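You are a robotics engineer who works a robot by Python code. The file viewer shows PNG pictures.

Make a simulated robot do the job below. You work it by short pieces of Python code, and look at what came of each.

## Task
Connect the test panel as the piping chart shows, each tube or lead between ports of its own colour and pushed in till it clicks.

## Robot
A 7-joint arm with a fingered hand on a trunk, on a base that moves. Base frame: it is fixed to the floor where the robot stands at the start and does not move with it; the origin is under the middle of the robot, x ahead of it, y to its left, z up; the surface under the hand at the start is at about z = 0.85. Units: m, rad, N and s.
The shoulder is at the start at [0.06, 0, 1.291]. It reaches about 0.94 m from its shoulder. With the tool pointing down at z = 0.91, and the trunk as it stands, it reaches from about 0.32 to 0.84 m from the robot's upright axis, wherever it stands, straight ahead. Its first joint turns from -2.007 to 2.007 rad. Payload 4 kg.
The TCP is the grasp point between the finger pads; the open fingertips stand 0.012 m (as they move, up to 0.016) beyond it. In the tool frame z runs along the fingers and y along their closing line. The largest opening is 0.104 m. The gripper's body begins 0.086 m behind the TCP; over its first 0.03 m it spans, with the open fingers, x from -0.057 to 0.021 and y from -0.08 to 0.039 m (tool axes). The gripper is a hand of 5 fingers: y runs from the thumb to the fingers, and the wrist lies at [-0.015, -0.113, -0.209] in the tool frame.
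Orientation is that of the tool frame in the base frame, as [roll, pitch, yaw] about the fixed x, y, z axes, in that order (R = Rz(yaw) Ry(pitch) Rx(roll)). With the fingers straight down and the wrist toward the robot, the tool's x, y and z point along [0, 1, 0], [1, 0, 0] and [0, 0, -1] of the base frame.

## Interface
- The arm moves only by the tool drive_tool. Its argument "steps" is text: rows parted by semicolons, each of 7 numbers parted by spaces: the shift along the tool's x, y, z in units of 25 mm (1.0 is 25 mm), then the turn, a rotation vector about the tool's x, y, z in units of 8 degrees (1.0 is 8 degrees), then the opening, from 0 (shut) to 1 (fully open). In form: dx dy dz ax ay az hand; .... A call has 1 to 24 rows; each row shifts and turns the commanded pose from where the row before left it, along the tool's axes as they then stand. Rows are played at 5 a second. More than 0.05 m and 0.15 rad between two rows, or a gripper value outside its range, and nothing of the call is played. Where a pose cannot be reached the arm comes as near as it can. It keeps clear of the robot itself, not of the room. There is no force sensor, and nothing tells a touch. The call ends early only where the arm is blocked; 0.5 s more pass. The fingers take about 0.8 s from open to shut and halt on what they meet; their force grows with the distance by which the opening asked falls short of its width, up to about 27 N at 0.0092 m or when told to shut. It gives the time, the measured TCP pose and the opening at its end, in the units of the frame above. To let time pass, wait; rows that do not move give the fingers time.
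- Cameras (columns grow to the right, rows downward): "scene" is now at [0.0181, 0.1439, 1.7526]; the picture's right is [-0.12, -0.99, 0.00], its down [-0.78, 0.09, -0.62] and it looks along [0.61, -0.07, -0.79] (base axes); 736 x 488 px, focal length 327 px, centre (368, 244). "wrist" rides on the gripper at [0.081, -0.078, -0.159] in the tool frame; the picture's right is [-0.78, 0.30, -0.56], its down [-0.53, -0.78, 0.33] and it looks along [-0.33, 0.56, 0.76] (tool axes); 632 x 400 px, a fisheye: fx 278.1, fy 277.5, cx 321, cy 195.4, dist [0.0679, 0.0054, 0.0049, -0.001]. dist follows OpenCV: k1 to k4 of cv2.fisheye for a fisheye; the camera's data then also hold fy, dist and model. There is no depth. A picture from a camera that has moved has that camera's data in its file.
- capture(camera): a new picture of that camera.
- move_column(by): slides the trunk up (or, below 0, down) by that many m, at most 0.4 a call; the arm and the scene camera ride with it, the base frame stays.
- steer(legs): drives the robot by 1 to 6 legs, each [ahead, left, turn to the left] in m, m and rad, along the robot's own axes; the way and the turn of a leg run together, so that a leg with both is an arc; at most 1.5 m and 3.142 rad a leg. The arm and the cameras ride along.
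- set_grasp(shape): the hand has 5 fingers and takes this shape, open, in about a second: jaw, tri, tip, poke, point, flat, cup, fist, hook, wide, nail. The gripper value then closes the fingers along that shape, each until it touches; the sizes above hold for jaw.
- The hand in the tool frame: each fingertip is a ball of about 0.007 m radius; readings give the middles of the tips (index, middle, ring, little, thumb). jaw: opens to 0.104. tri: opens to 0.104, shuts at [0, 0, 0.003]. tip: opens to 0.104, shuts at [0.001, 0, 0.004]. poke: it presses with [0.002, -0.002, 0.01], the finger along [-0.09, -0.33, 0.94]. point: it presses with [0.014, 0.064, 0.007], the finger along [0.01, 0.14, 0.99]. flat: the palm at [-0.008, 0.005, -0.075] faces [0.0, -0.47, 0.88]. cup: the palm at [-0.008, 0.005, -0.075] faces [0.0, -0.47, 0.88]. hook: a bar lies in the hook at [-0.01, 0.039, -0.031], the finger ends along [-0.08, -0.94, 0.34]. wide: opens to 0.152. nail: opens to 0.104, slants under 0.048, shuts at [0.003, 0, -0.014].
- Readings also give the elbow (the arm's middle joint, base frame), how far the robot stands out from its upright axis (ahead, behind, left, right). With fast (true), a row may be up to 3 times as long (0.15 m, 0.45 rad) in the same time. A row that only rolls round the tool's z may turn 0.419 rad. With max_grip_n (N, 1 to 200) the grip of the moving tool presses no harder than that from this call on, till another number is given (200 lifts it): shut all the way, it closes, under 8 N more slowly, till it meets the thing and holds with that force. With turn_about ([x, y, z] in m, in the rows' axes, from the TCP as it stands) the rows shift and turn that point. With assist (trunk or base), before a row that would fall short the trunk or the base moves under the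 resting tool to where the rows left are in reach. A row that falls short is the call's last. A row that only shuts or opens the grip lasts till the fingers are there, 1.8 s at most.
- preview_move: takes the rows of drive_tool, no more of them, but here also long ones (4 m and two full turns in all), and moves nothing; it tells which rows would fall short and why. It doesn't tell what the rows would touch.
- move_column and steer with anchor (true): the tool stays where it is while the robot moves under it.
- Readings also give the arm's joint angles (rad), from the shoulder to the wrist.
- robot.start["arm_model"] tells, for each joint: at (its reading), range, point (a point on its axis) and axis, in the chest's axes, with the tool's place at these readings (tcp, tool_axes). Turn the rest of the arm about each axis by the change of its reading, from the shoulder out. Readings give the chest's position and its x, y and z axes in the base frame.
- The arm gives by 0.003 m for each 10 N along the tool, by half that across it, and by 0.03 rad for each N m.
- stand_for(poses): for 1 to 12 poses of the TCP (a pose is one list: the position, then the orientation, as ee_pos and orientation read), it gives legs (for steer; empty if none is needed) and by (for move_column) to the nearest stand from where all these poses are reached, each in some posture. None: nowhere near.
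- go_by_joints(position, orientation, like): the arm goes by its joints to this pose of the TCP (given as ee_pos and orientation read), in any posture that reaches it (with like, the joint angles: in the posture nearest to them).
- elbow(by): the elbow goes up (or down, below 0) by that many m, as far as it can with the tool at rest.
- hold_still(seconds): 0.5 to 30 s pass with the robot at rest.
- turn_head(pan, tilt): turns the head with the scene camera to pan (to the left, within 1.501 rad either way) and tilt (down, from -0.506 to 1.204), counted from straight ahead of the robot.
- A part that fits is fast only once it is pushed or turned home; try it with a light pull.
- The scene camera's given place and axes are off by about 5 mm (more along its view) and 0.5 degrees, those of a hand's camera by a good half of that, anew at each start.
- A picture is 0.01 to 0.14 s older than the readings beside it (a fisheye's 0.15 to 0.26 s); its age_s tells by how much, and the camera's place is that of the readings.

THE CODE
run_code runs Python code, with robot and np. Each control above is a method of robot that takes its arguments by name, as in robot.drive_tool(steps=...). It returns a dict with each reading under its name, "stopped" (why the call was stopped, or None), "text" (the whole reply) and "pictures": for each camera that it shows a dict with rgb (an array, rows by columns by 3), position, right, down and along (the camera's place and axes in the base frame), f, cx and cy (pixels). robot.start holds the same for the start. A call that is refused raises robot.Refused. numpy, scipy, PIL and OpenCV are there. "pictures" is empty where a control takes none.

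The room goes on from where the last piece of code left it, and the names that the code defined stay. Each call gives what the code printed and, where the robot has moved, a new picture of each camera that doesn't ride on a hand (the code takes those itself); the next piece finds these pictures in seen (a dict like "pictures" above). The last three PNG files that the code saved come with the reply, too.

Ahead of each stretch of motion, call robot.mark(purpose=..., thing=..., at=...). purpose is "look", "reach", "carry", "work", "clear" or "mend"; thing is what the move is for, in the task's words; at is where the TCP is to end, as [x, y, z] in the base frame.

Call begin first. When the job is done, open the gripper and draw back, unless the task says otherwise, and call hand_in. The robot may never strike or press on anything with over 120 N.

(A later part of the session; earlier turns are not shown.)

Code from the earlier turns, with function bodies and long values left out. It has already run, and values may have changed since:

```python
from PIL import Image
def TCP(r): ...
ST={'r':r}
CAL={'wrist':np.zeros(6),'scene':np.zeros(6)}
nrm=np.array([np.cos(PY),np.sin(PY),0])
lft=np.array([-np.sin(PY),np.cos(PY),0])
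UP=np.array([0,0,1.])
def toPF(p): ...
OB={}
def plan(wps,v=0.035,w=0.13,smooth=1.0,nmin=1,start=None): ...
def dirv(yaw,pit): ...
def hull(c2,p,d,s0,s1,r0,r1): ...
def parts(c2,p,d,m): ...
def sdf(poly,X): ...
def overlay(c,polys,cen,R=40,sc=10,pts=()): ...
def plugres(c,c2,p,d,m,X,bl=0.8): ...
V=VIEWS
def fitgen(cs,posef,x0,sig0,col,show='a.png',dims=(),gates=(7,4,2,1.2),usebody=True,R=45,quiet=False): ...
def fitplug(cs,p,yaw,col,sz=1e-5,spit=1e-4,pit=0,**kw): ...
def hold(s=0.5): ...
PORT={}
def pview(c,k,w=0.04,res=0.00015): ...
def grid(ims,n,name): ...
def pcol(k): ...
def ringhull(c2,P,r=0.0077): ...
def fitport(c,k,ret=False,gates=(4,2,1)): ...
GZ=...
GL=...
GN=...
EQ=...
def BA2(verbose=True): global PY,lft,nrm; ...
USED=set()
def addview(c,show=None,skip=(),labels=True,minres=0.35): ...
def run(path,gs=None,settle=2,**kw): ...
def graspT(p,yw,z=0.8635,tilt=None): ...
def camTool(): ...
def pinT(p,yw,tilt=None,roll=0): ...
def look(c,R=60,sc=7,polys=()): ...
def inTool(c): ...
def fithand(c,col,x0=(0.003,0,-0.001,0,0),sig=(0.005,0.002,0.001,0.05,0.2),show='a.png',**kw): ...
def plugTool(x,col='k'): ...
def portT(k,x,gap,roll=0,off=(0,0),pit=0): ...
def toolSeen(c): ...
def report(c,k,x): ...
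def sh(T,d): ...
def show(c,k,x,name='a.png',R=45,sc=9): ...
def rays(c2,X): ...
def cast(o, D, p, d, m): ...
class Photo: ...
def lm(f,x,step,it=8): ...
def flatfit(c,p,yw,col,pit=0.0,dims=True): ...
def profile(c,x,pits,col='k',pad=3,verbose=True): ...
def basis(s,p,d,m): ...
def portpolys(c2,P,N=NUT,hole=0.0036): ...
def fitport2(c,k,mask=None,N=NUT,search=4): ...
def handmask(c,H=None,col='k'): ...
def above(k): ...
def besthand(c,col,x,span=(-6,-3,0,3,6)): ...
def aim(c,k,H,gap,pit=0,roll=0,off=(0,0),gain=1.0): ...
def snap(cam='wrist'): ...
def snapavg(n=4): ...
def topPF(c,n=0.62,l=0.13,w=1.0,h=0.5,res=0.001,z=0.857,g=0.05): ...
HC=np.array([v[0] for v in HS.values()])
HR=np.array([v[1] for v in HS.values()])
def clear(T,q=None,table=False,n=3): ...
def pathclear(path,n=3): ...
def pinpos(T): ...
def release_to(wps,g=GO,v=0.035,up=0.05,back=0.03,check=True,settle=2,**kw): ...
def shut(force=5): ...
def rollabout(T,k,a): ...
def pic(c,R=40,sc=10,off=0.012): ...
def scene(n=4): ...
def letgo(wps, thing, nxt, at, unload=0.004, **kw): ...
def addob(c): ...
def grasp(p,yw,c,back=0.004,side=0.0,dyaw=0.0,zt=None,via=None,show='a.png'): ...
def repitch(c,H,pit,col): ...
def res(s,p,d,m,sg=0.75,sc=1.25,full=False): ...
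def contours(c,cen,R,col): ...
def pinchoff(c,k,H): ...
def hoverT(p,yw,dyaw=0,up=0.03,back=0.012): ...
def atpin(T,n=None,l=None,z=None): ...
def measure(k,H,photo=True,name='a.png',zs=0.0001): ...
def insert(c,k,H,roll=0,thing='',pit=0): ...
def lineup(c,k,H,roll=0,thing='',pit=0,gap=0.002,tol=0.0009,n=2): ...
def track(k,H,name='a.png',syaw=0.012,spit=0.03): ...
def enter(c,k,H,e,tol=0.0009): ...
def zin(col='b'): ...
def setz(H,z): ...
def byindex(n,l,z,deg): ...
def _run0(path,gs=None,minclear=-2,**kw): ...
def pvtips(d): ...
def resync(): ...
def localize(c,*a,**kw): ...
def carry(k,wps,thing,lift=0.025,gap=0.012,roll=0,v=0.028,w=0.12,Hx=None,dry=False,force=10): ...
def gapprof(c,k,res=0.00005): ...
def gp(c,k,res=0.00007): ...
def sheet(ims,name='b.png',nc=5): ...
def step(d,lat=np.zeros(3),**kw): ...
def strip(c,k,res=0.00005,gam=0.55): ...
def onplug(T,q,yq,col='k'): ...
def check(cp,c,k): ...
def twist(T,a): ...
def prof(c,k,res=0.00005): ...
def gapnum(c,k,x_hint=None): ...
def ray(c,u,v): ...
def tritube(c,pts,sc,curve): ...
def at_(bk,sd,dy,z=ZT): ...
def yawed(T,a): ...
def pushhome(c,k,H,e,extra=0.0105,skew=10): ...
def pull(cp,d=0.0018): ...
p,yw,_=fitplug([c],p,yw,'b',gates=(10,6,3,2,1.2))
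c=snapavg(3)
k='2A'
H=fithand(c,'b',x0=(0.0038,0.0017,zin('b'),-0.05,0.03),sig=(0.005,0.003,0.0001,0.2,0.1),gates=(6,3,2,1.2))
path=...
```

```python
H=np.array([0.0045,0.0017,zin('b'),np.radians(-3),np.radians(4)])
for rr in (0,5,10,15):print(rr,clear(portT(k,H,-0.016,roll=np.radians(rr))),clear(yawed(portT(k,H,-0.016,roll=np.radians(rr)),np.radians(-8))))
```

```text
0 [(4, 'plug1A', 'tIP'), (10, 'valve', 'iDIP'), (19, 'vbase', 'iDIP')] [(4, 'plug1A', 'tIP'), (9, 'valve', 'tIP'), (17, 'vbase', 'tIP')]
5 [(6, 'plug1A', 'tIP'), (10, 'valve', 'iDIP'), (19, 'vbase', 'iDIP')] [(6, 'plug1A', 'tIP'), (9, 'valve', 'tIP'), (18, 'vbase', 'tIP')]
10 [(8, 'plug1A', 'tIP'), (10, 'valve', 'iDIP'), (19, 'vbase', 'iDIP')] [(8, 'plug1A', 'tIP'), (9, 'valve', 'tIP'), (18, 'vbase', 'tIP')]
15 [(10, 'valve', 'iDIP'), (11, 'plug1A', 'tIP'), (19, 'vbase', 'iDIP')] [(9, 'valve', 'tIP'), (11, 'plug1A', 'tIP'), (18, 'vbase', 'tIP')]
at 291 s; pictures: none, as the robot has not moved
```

```python
ROLL=np.radians(8)
c,H,e=carry(k,[(0.15,0.69,0.385,0.90),(0.5,0.685,0.33,0.975),(0.95,0.715,0.185,1.0)],'blue plug to 2A',lift=0.014*UP-0.022*dirv(yw,0),Hx=H,roll=ROLL)
Image.fromarray(c['rgb']).resize((1264,800),Image.LANCZOS).save('b.png')
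```

```text
end clear [(7, 'plug1A', 'tIP'), (10, 'valve', 'iDIP'), (19, 'vbase', 'iDIP')]
[(7, 'PART', 'cam', 0), (12, 'PLAC', 'cam', 0), (12, 'plug1A', 'tIP', 16)] 17
every row is in reach

t 295.4 tcp [0.7831 0.1083 0.9626] err mm [-1.8  1.9  3.6] deg [-0.23  0.21 -0.07] open 0.0054 q [ 0.6   1.12  0.92  1.55  1.4  -1.17 -0.36] stopped None
in hand mm [ 5.8  1.1 -1.5] yaw,pitch [-3.1  8.8] sd [0.2 0.1 0.1] [1.3 2.9] tip [29.4 -0.2  2.1] [(95, 155)] tips [[2.6, -9.4, -0.1], [0.6, 12.1, 0.7]]
photo {3: 16.0, 6: 4.0, 9: 0.0, 12: 27.0, 15: 71.0} -> mm [ 5.6  1.3 -1.4] yaw,pitch [-3.9  7.3]
loc [-0.9  0.2  0.3  0.3  1.4 -0.7] {'2A': [1.1, -0.1], 'S1': [-0.8, 0.1], 'S2': [-0.3, 1.4]}
tip rel. port (n,l,z) mm [-13.2   1.4   3.8] dir yaw,pitch [-1.4  2.9] seen-cmd [-2.3  2.3  2.8] [-0.21  0.29 -0.02]
at 295 s; pictures: scene, a.png, b.png
```

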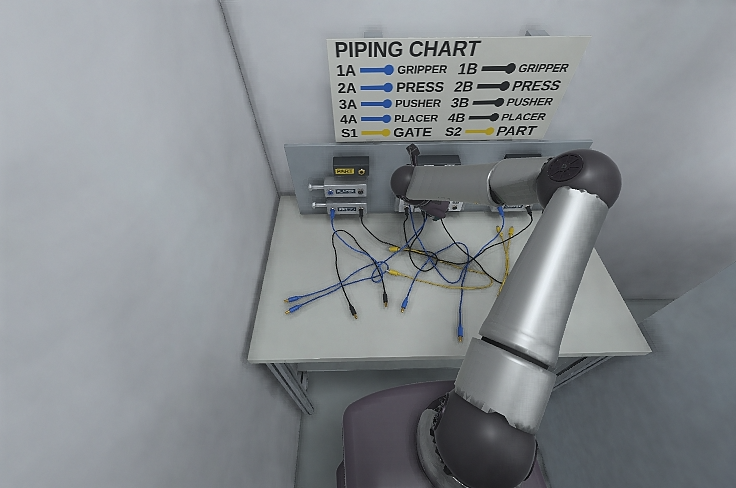

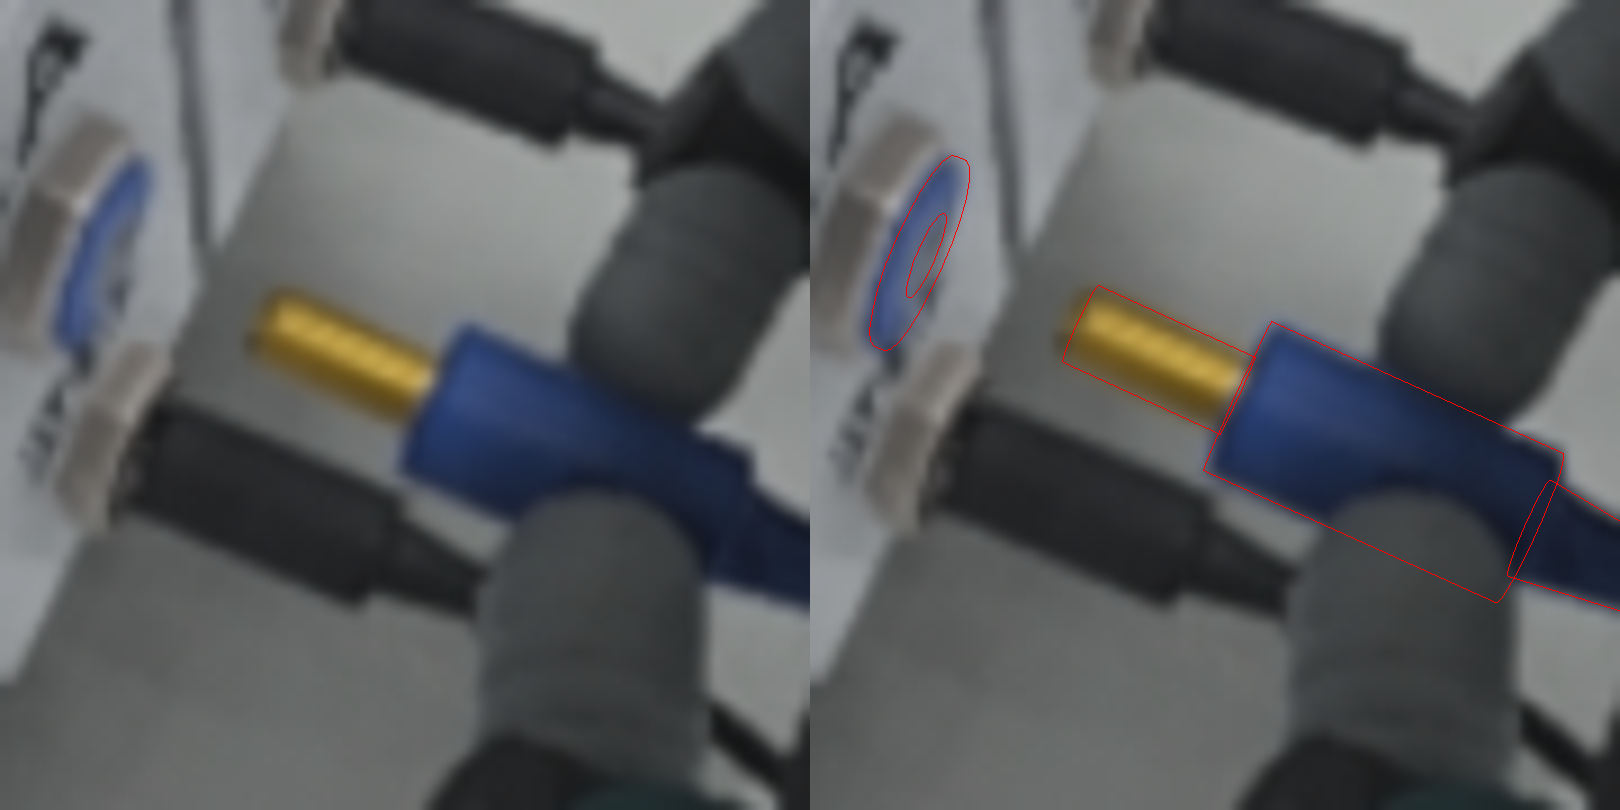

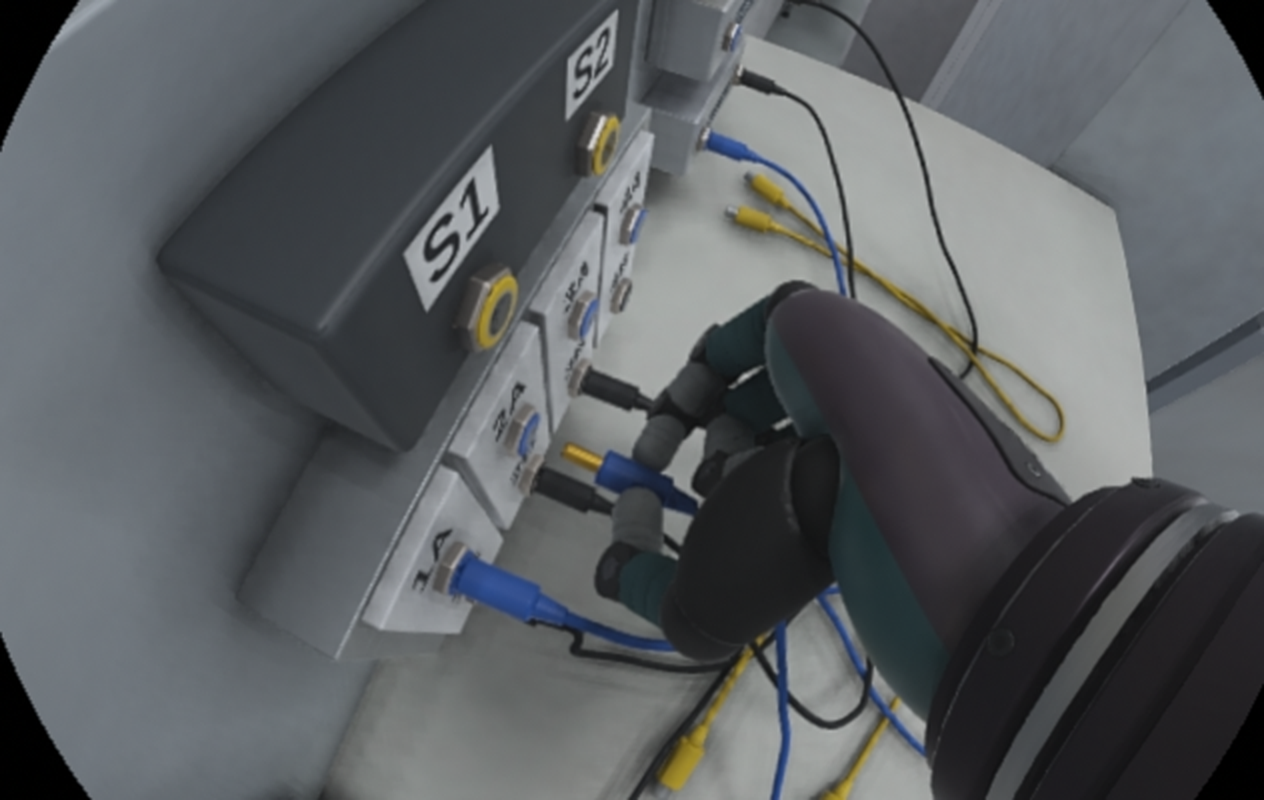

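```python
c,H,e=lineup(c,k,H,ROLL,'blue plug into 2A',pit=0,gap=0.001)
```

```text
clear [(8, 'plug1A', 'tIP'), (10, 'valve', 'iDIP'), (19, 'vbase', 'iDIP')]
t 296.5 tcp [0.7918 0.1059 0.958 ] err mm [-2.1  2.2  1.4] deg [-0.3  -0.24 -0.06] open 0.0054 q [ 0.58  1.14  0.93  1.48  1.45 -1.17 -0.47] stopped None
in hand mm [ 5.8  1.1 -1.4] yaw,pitch [-3.6  9. ] sd [0.2 0.1 0.1] [1.1 2.3] tip [29.3 -0.3  2.3] [(94, 144)] tips [[2.6, -9.4, -0.1], [0.6, 12.1, 0.7]]
photo {3: 23.0, 6: 9.0, 9: 0.0, 12: 46.0, 15: 67.0} -> mm [ 5.7  1.  -1.4] yaw,pitch [-3.3  7.6]
loc [ 0.  -0.6  0.3  2.1  2.3 -3. ] {'2A': [0.4, -0.2], 'S1': [-1.2, 0.5], 'S2': [-0.5, -0.2]}
tip rel. port (n,l,z) mm [-3.2 -0.3 -1.6] dir yaw,pitch [0.4 0.6] seen-cmd [-2.3  2.   0.9] [-0.43 -0.17 -0.12]
at 297 s; pictures: scene, a.png
```

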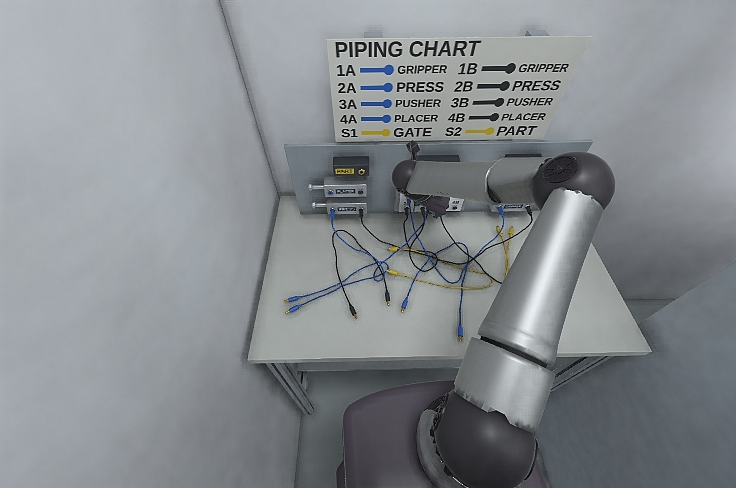

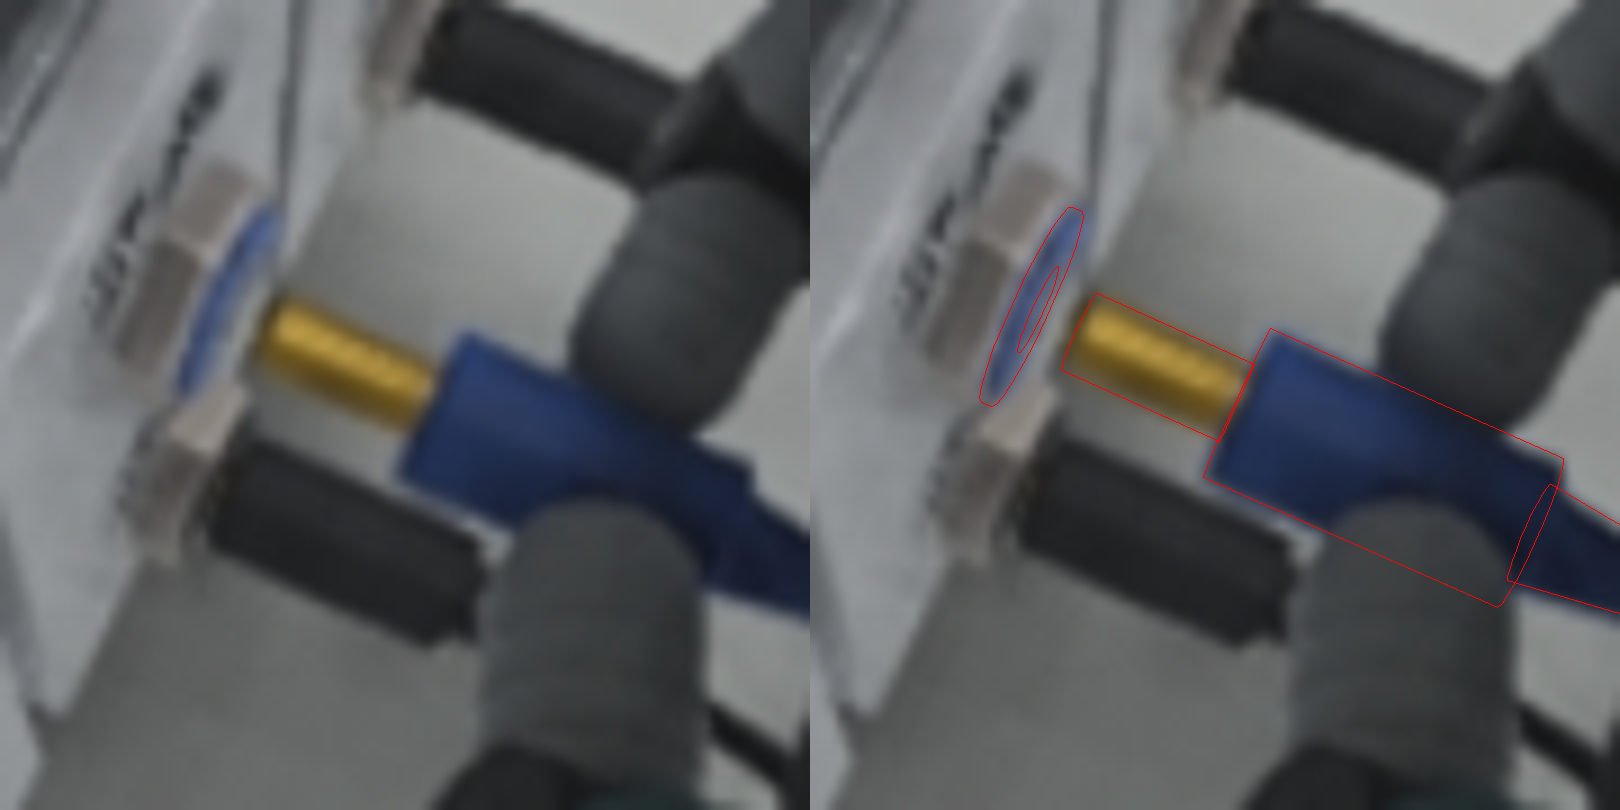

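```python
c,H2,e,ok=enter(c,k,H,e);print(ok)
```

```text
t 297.2 tcp [0.7944 0.1055 0.9594] err mm [-1.6  1.7  1.2] deg [-0.3  -0.24 -0.06] open 0.0054 q [ 0.58  1.14  0.93  1.47  1.45 -1.17 -0.48] stopped None
in hand mm [ 5.6  1.4 -1.4] yaw,pitch [-5.3  7.7] sd [0.1 0.1 0.1] [0.3 0.2] tip [29.2 -0.8  1.7] [(93, 151)] tips [[2.6, -9.4, -0.1], [0.6, 12.1, 0.7]]
loc [ 0.1  0.7  0.  -0.5  2.4 -2.3] {'2A': [0.4, -0.1], 'S1': [-0.7, 0.4], 'S2': [-0.5, 0.1]}
tip rel. port (n,l,z) mm [-1.4 -0.5 -0.9] dir yaw,pitch [-1.5  0.2] seen-cmd [-2.3  2.   0.1] [-0.34 -0.1  -0.1 ]
t 297.9 tcp [0.7936 0.1052 0.9603] err mm [-2.6  1.   1.3] deg [-0.29 -0.18 -0.23] open 0.0054 q [ 0.58  1.14  0.93  1.47  1.45 -1.17 -0.48] stopped None
in hand mm [ 5.5  1.5 -1.4] yaw,pitch [-5.9  7.6] sd [0.1 0.1 0.1] [0.3 0.2] tip [29.  -0.9  1.7] [(92, 145)] tips [[2.6, -9.4, -0.1], [0.6, 12.1, 0.7]]
loc [ 0.1  0.6  0.8  1.1  2.4 -1.3] {'2A': [0.4, -0.2], 'S1': [-1.1, 0.7], 'S2': [-1.0, 0.5]}
tip rel. port (n,l,z) mm [-1.2 -0.6 -0.1] dir yaw,pitch [-2.2  0.1] seen-cmd [-2.2  1.5 -0. ] [-0.33 -0.08 -0.18]
t 299.2 tcp [0.7971 0.1049 0.9593] err mm [-3.8  0.7  0.2] deg [-0.29 -0.18 -0.23] open 0.0055 q [ 0.58  1.15  0.93  1.46  1.45 -1.17 -0.49] stopped None
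in hand mm [ 3.   2.2 -1.4] yaw,pitch [-6.   7.6] sd [0.1 0.1 0.1] [0.3 0.2] tip [26.6 -0.3  1.7] [(91, 129)] tips [[2.6, -9.4, -0.1], [-0.3, 12.2, 1.1]]
loc [-0.8 -0.8  0.9 -0.   1.4 -1.8] {'2A': [0.4, -0.1], 'S1': [-1.0, 0.1], 'S2': [-1.1, 0.6]}
tip rel. port (n,l,z) mm [-1.  -0.5 -0. ] dir yaw,pitch [-2.4  0.1] seen-cmd [-4.2  0.9 -0.4] [-0.39 -0.08 -0.21]
NOT IN
False
at 299 s; pictures: scene, a.png, b.png
```

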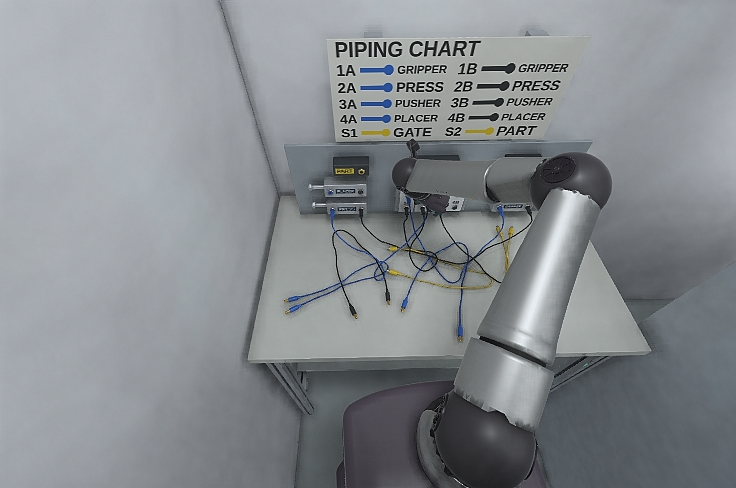

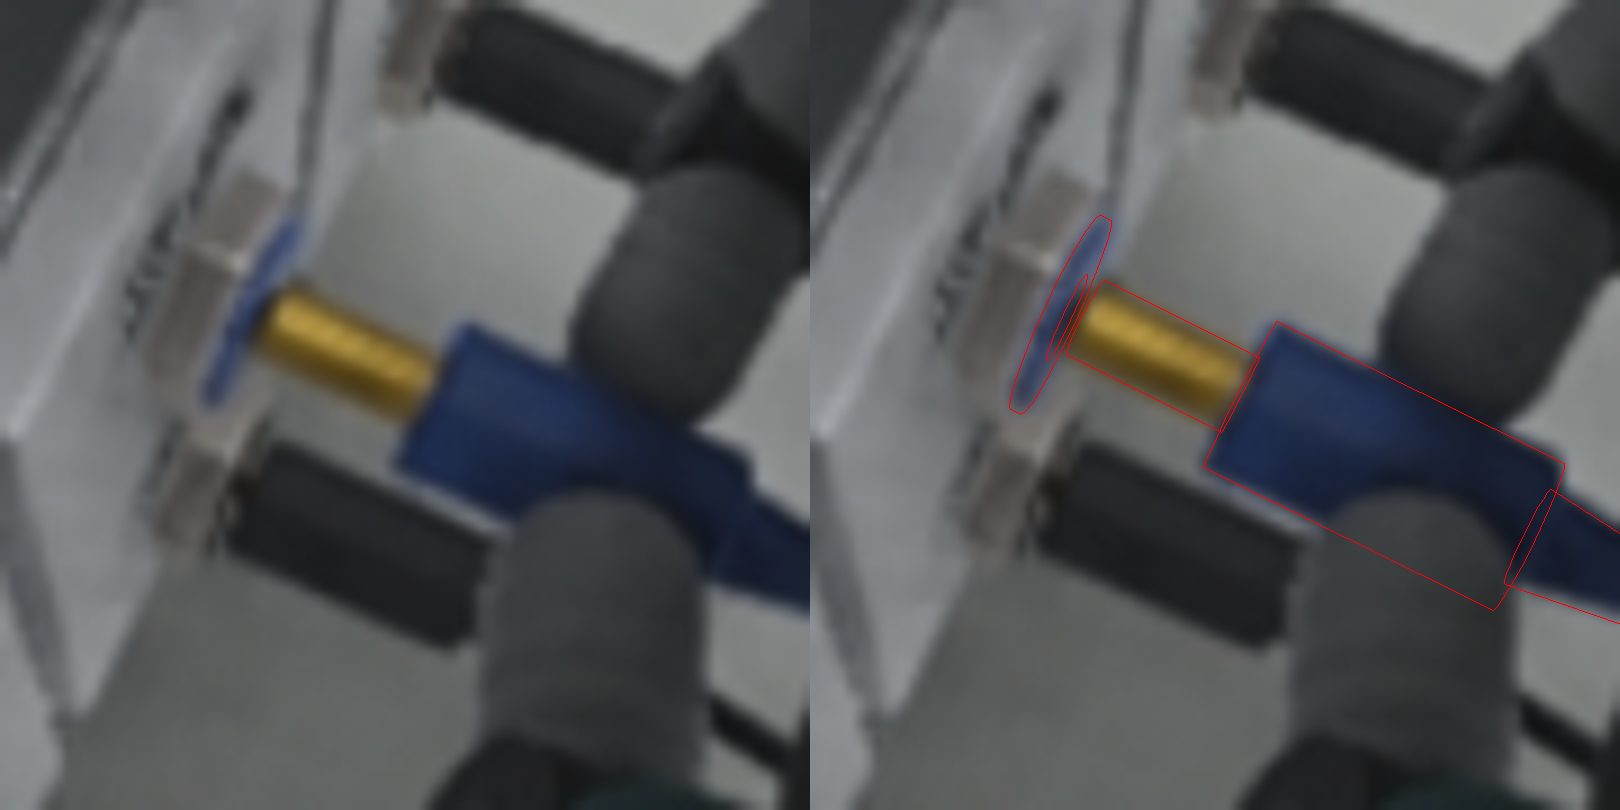

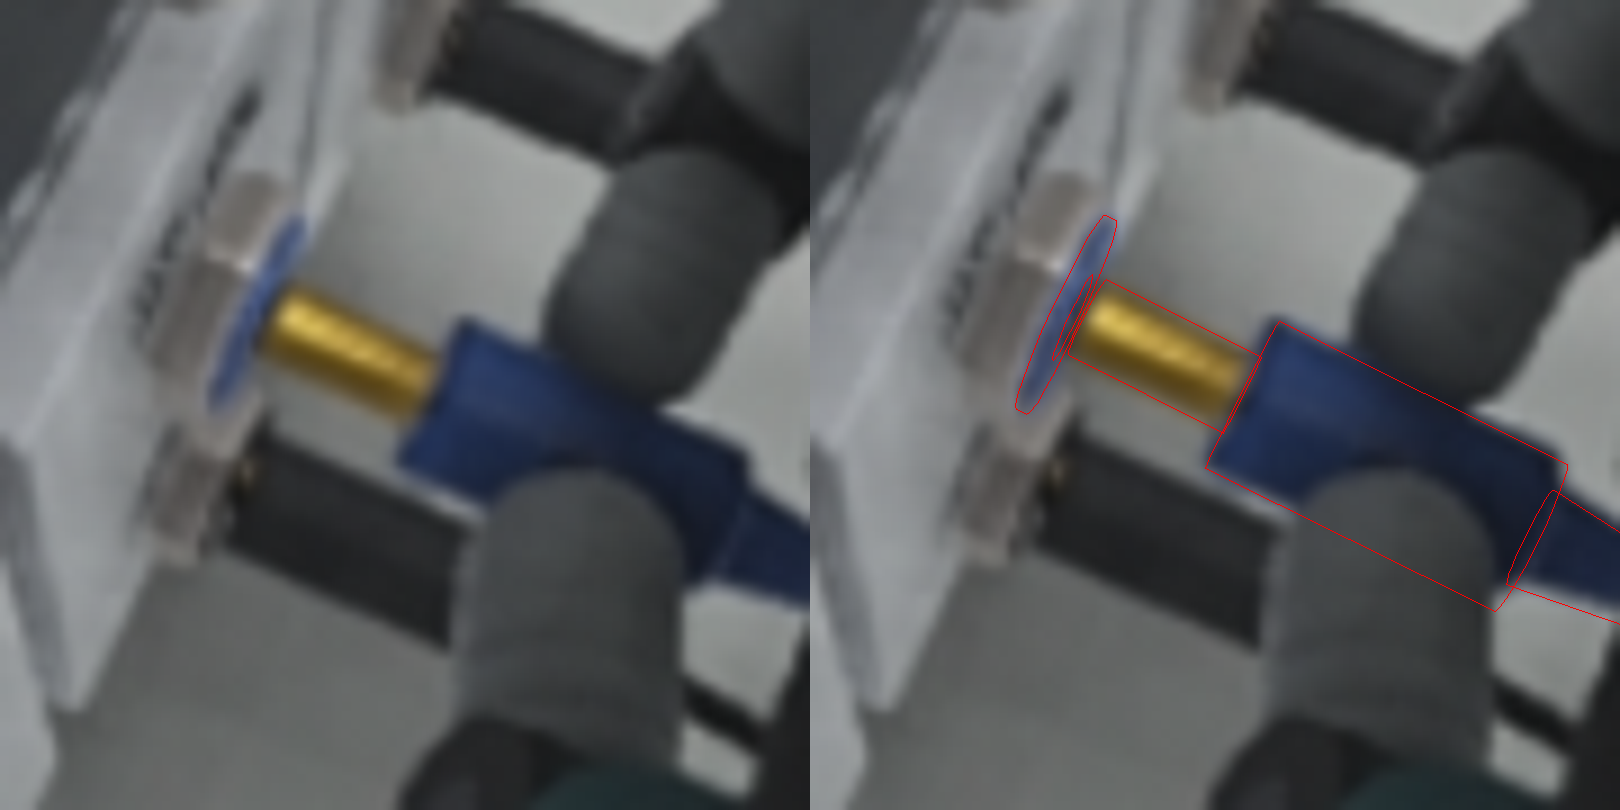

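```python
print({k_:np.round(toPF(v)*1000,1).tolist() for k_,v in PORT.items()})
```

```text
{'1A': [809.2, 223.9, 970.9], '1B': [809.4, 224.0, 918.0], '2A': [809.2, 174.0, 971.0], '2B': [809.0, 174.2, 918.1], '3A': [809.1, 124.0, 970.9], '3B': [809.1, 124.1, 918.0], '4A': [809.0, 74.0, 971.0], '4B': [809.1, 74.0, 918.0], 'S1': [810.0, 176.9, 1049.7], 'S2': [809.9, 121.3, 1049.7], 'GATE': [809.9, -119.8, 1064.5], 'PART': [810.0, 360.1, 1064.5], 'PUSHa': [809.2, -67.0, 989.9], 'PUSHb': [809.2, -154.8, 989.8], 'GRIPa': [809.3, -67.0, 914.9], 'GRIPb': [809.2, -154.8, 914.9], 'PLACa': [808.9, 453.0, 989.8], 'PLACb': [809.1, 364.9, 989.9], 'PRESa': [809.3, 453.0, 914.9], 'PRESb': [809.2, 365.0, 914.9]}
at 299 s; pictures: none, as the robot has not moved
```

```python
ws=[v for v in V[-22:] if v['cam']=='wrist' and 'ob' in v]
for v in ws:print(v['id'],[(o[0],round(o[3],2)) for o in v['ob']],np.round(toPF(pinpos(TCP(v['r']))),4))
PORT_old={k_:v.copy() for k_,v in PORT.items()};CAL_old={k_:v.copy() for k_,v in CAL.items()}
print({k_:len(OB.get(k_,{})) for k_ in PORT},GZ,GL,GN,EQ)
x=besthand(c,'b',H2);print(np.degrees(x[3:]))
```

```text
145 [('S1', np.float64(0.25)), ('PLACa', np.float64(0.25)), ('PLACb', np.float64(0.31))] [0.713  0.3014 0.9637]
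147 [('1A', np.float64(0.3)), ('2A', np.float64(0.3)), ('3A', np.float64(0.33))] [0.727  0.3081 0.8734]
151 [('1A', np.float64(0.47)), ('S1', np.float64(0.58))] [0.7619 0.2272 0.9734]
152 [('1A', np.float64(0.4)), ('S1', np.float64(0.59))] [0.7756 0.2224 0.9742]
153 [('1A', np.float64(0.38)), ('S1', np.float64(0.63))] [0.7749 0.2219 0.9736]
154 [('1A', np.float64(0.38))] [0.7805 0.2227 0.9727]
155 [('1A', np.float64(0.39))] [0.7929 0.223  0.9722]
156 [('1A', np.float64(0.4))] [0.7917 0.223  0.974 ]
158 [('PLACb', np.float64(0.63))] [0.7184 0.3883 0.8811]
161 [('2A', np.float64(0.38)), ('S1', np.float64(0.61)), ('S2', np.float64(0.58))] [0.7666 0.1736 0.976 ]
162 [('2A', np.float64(0.43)), ('S1', np.float64(0.71)), ('S2', np.float64(0.55))] [0.7761 0.1718 0.9716]
163 [('2A', np.float64(0.45)), ('S1', np.float64(0.61)), ('S2', np.float64(0.55))] [0.7788 0.1717 0.973 ]
164 [('2A', np.float64(0.36)), ('S1', np.float64(0.59)), ('S2', np.float64(0.56))] [0.778  0.1713 0.9739]
165 [('2A', np.float64(0.44)), ('S1', np.float64(0.64)), ('S2', np.float64(0.65))] [0.7815 0.1713 0.9729]
{'1A': 5, '1B': 2, '2A': 5, '2B': 3, '3A': 5, '3B': 1, '4A': 4, '4B': 2, 'S1': 2, 'S2': 2, 'GATE': 1, 'PART': 1, 'PUSHa': 4, 'PUSHb': 3, 'GRIPa': 5, 'GRIPb': 2, 'PLACa': 2, 'PLACb': 3, 'PRESa': 3, 'PRESb': 5} [['1A', '2A', '3A', '4A'], ['1B', '2B', '3B', '4B'], ['S1', 'S2'], ['PUSHa', 'PUSHb', 'PLACa', 'PLACb'], ['GRIPa', 'GRIPb', 'PRESa', 'PRESb'], ['GATE', 'PART']] [['1A', '1B'], ['2A', '2B'], ['3A', '3B'], ['4A', '4B'], ['PUSHa', 'GRIPa'], ['PUSHb', 'GRIPb'], ['PLACa', 'PRESa'], ['PLACb', 'PRESb']] [['1A', '1B', '2A', '2B', '3A', '3B', '4A', '4B', 'PUSHa', 'PUSHb', 'GRIPa', 'GRIPb', 'PLACa', 'PLACb', 'PRESa', 'PRESb'], ['S1', 'S2', 'GATE', 'PART'], ['lS1', 'lS2', 'lGATE', 'lPART', 'lPUSH', 'lGRIP',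 'lPLAC', 'lPRES', 'l1A', 'l1B', 'l2A', 'l2B', 'l3A', 'l3B', 'l4A', 'l4B'], ['cPART', 'cS2', 'cPLAC', 'c4B', 'cPUSH', 'cPRES', 'cGRIP', 'cGATE', 'c3B']] [(('1A', '2A'), ('2A', '3A')), (('2A', '3A'), ('3A', '4A')), (('PUSHa', 'PUSHb'), ('PLACa', 'PLACb')), (('PLACb', '1A'), ('4A', 'PUSHa')), (('2A', 'S1'), ('S2', '3A'))]
photo {2: 52.0, 5: 27.0, 8: 18.0, 11: 0.0, 14: 22.0} -> mm [ 3.4  1.4 -1.4] yaw,pitch [-2.1 10.4]
[-2.0503 10.356 ]
at 299 s; pictures: none, as the robot has not moved
```

```python
H=x.copy();H[4]=np.radians(9.8)
H=fithand(c,'b',x0=H,sig=(0.005,0.003,0.0001,0.2,0.003),show=None,gates=(6,3,2,1.2));H=setz(H,-0.0011);e=report(c,k,H)
robot.mark(purpose='mend',thing='blue plug into 2A',at=sh(ST['cmd'],0.012*nrm)[:3,3].tolist())
T0=ST['cmd'];run([sh(T0,-0.0032*nrm),sh(T0,-0.0034*nrm-e[1]*lft-e[2]*UP)])
c,H,e=measure(k,H)
```

```text
in hand mm [ 3.1  2.2 -1.4] yaw,pitch [-5.1  9.8] sd [0.1 0.1 0.1] [0.3 0.2] tip [26.5  0.1  2.6] [(91, 128)] tips [[2.6, -9.4, -0.1], [-0.3, 12.2, 1.1]]
tip rel. port (n,l,z) mm [-0.9 -0.1  1.2] dir yaw,pitch [-1.7  2.4] seen-cmd [-4.2  0.9 -0.4] [-0.39 -0.08 -0.21]
t 300.4 tcp [0.7971 0.1057 0.958 ] err mm [-0.4  1.1  0.1] deg [-0.3  -0.24 -0.29] open 0.0051 q [ 0.58  1.15  0.93  1.46  1.45 -1.17 -0.48] stopped None
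in hand mm [ 4.2  2.3 -1.1] yaw,pitch [-11.9   4.1] sd [0.1 0.1 0.1] [0.9 1.9] tip [27.5 -2.6  0.6] [(85, 129)] tips [[2.6, -9.4, -0.1], [1.4, 12.4, 1.7]]
photo {4: 27.0, 7: 6.0, 10: 0.0, 13: 3.0, 16: 23.0} -> mm [ 4.7  1.7 -1.1] yaw,pitch [-6.6 10.2]
loc [-0.7  0.5  1.6  0.2  2.4 -1.3] {'2A': [0.7, -0.2], 'S1': [-0.6, 0.5], 'S2': [-0.7, 0.3]}
tip rel. port (n,l,z) mm [ 0.3 -0.5  0.2] dir yaw,pitch [-3.3  2.7] seen-cmd [-1.3  1.6  0. ] [-0.38 -0.14 -0.25]
at 300 s; pictures: scene, a.png
```

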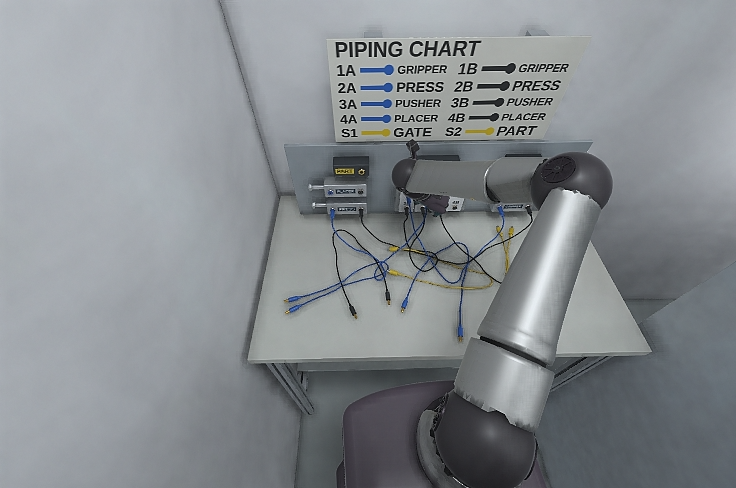

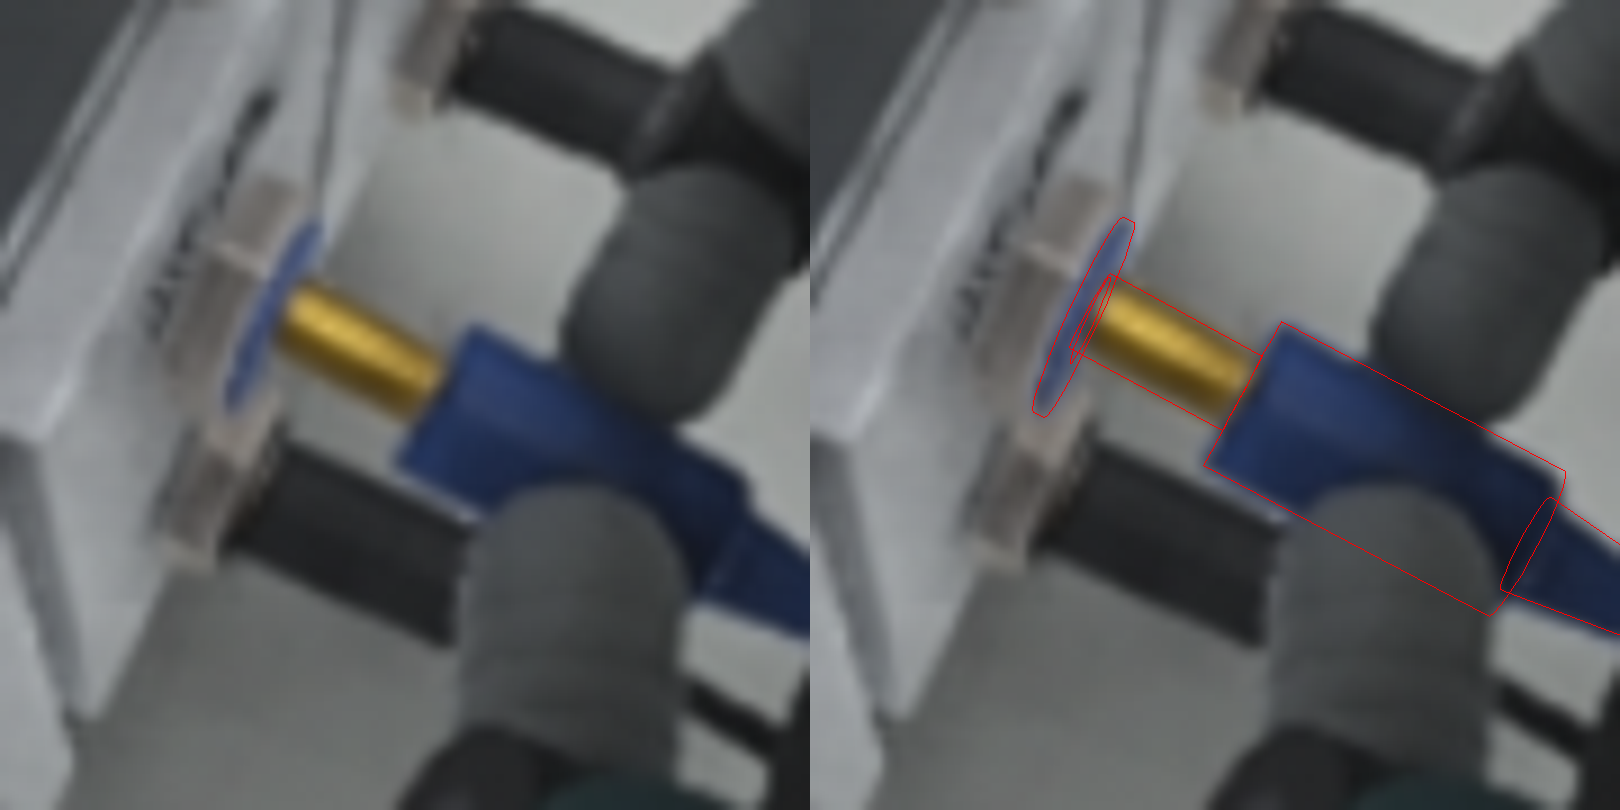

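```python
robot.mark(purpose='work',thing='blue plug into 2A',at=sh(ST['cmd'],0.016*nrm)[:3,3].tolist())
run(plan([sh(ST['cmd'],0.005*nrm-0.0003*lft)],v=0.002))
c,H2,e=track(k,H,'b.png');print(np.round(pinchoff(c,k,H2)*1000,1))
```

```text
t 302.0 tcp [0.7995 0.1059 0.9573] err mm [-3.   2.  -0.6] deg [-0.2  -0.3  -0.25] open 0.0055 q [ 0.57  1.16  0.92  1.44  1.45 -1.17 -0.49] stopped None
in hand mm [ 3.4  2.8 -1.1] yaw,pitch [-7.9 10.2] sd [0.1 0.1 0.1] [0.4 0.2] tip [26.7 -0.5  3.1] [(62, 130)] tips [[2.6, -9.4, -0.1], [1.1, 12.0, 1.5]]
loc [ 1.   0.5  0.9  0.2  3.8 -0.4] {'2A': [0.4, -0.1], 'S1': [-1.0, 0.2]}
tip rel. port (n,l,z) mm [ 2.  -0.3  0.3] dir yaw,pitch [-4.6  2.5] seen-cmd [-3.2  1.6 -0.2] [-0.31 -0.16 -0.22]
[-25.8   1.9  -0.9]
at 302 s; pictures: scene, b.png
```

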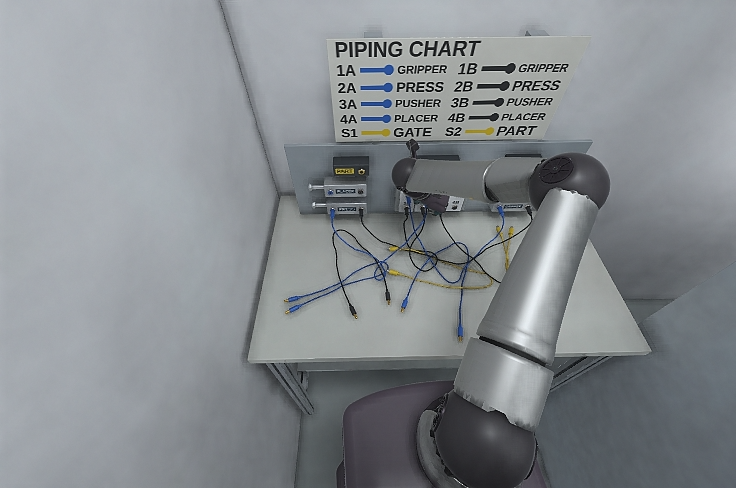

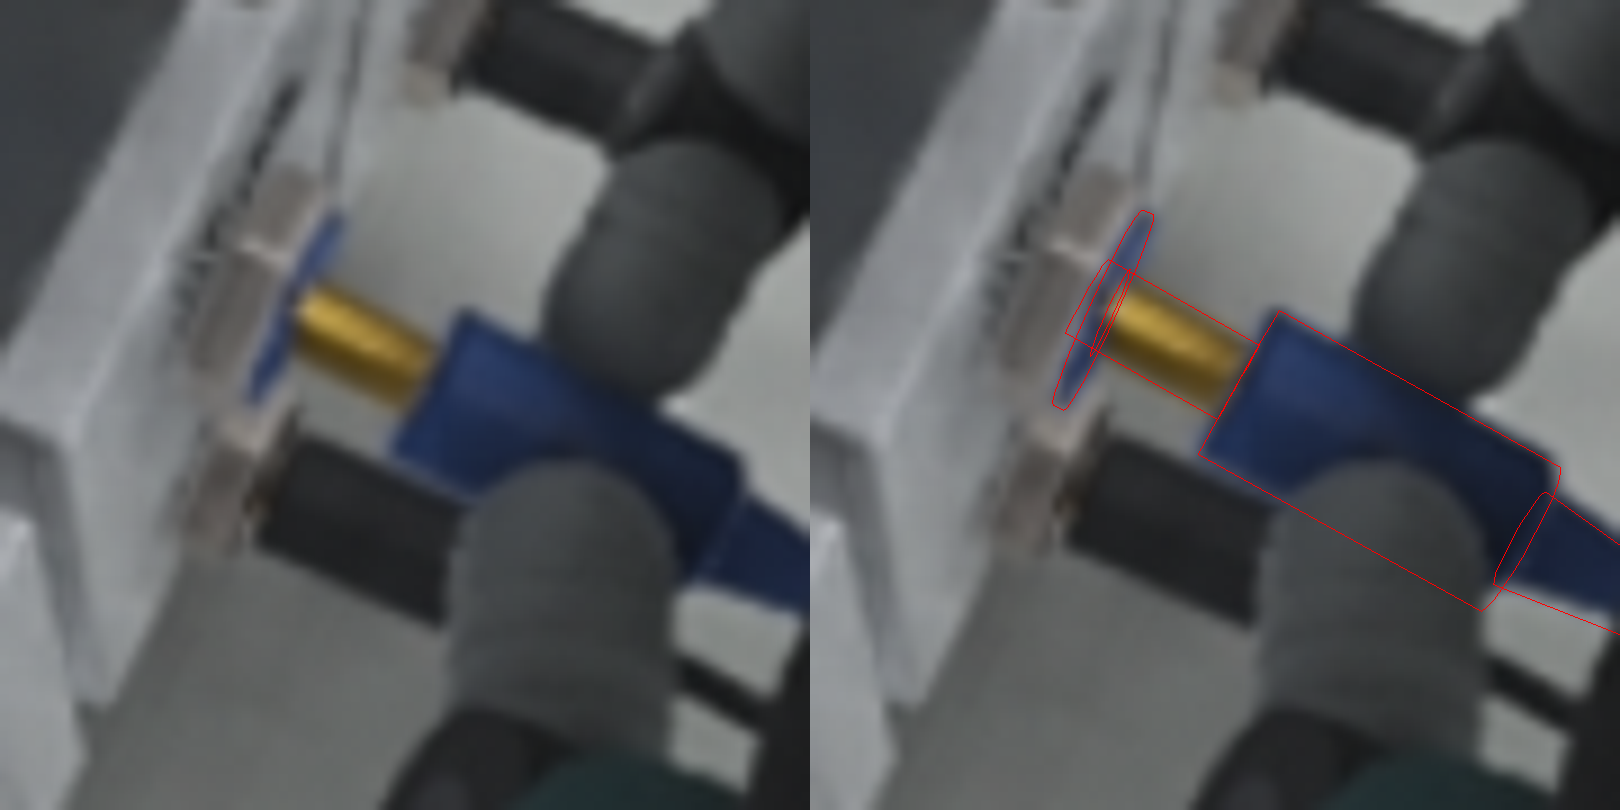

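```python
cp=pushhome(c,k,H2,e)
```

```text
pinch off [-2.   2.  -1.1] push 0.020943590875008435 turn -8.0 off -0.002508863213357963
t 305.1 tcp [0.8133 0.1039 0.9606] err mm [-10.1   3.6   1.8] deg [-0.07  0.22  0.27] open 0.0045 q [ 0.5   1.2   0.92  1.31  1.52 -1.26 -0.46] stopped None
push lag 10.4
at 305 s; pictures: scene, b.png
```

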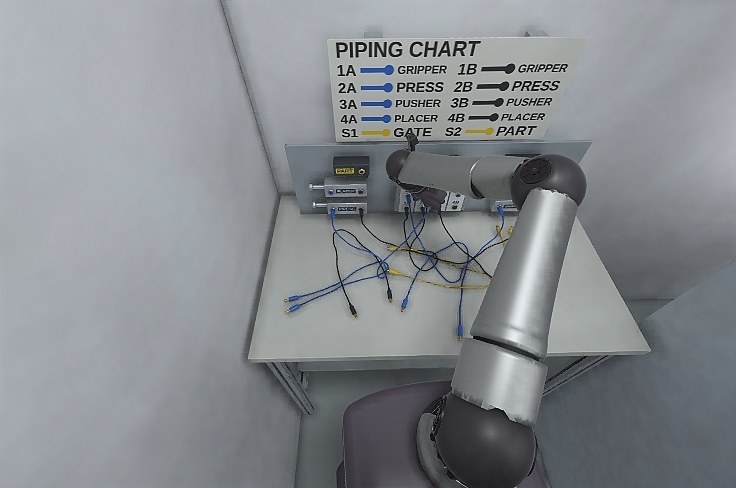

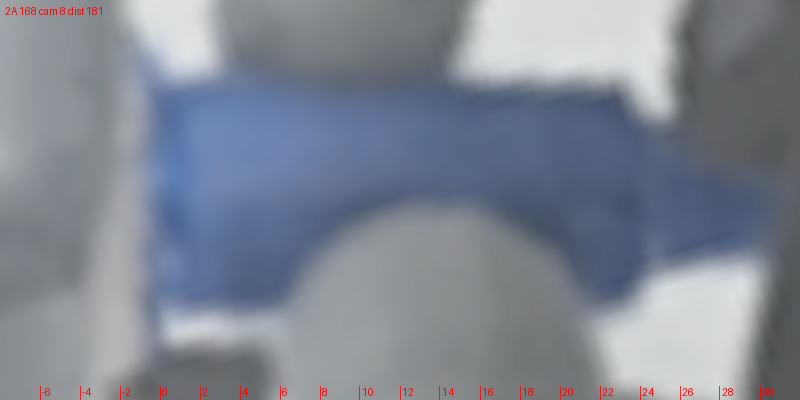

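```python
c=pull(cp)
```

```text
t 306.4 tcp [0.8112 0.104  0.9595] err mm [-1.   3.2  0.7] deg [-0.08 -0.07  0.24] open 0.0042 q [ 0.51  1.18  0.92  1.34  1.51 -1.25 -0.44] stopped None
pull lag 1.3
at 306 s; pictures: scene, b.png
```

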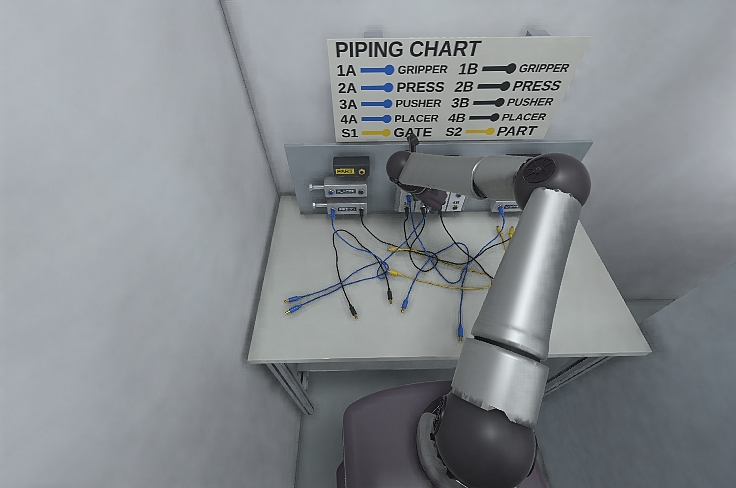

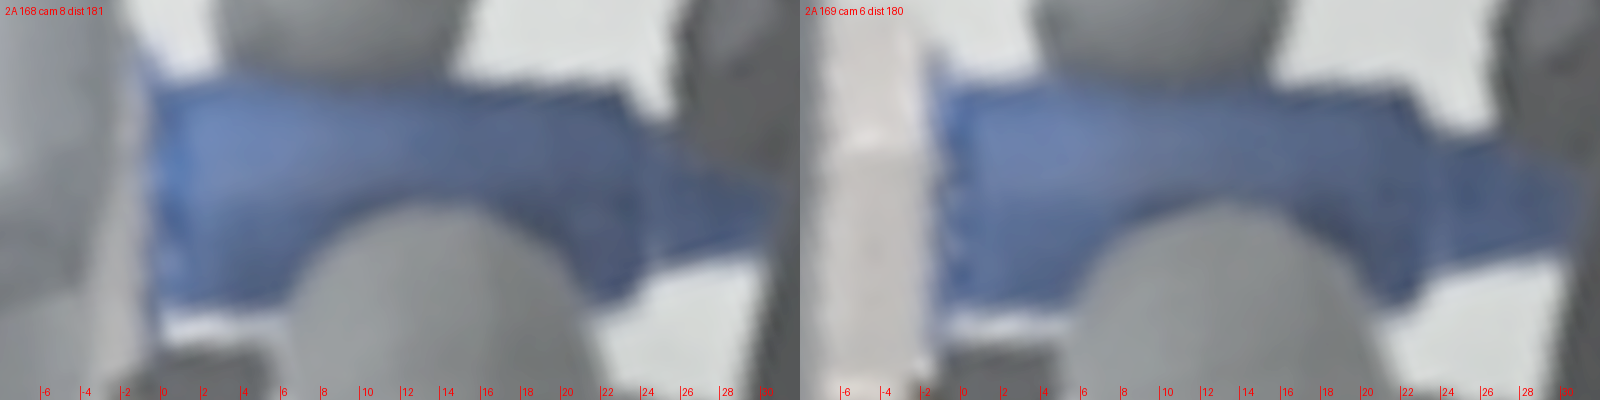

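```python
USED.add('2A')
sc_=scene();topPF(sc_,n=0.63,l=0.14,w=1.02,h=0.54,res=0.00065).save('b.png')
topPF(sc_,n=0.64,l=0.38,w=0.5,h=0.42,res=0.00035).save('a.png')
Image.fromarray(c['rgb']).resize((1264,800),Image.LANCZOS).save('c.png')
```

```text
at 306 s; pictures: b.png, a.png, c.png
```

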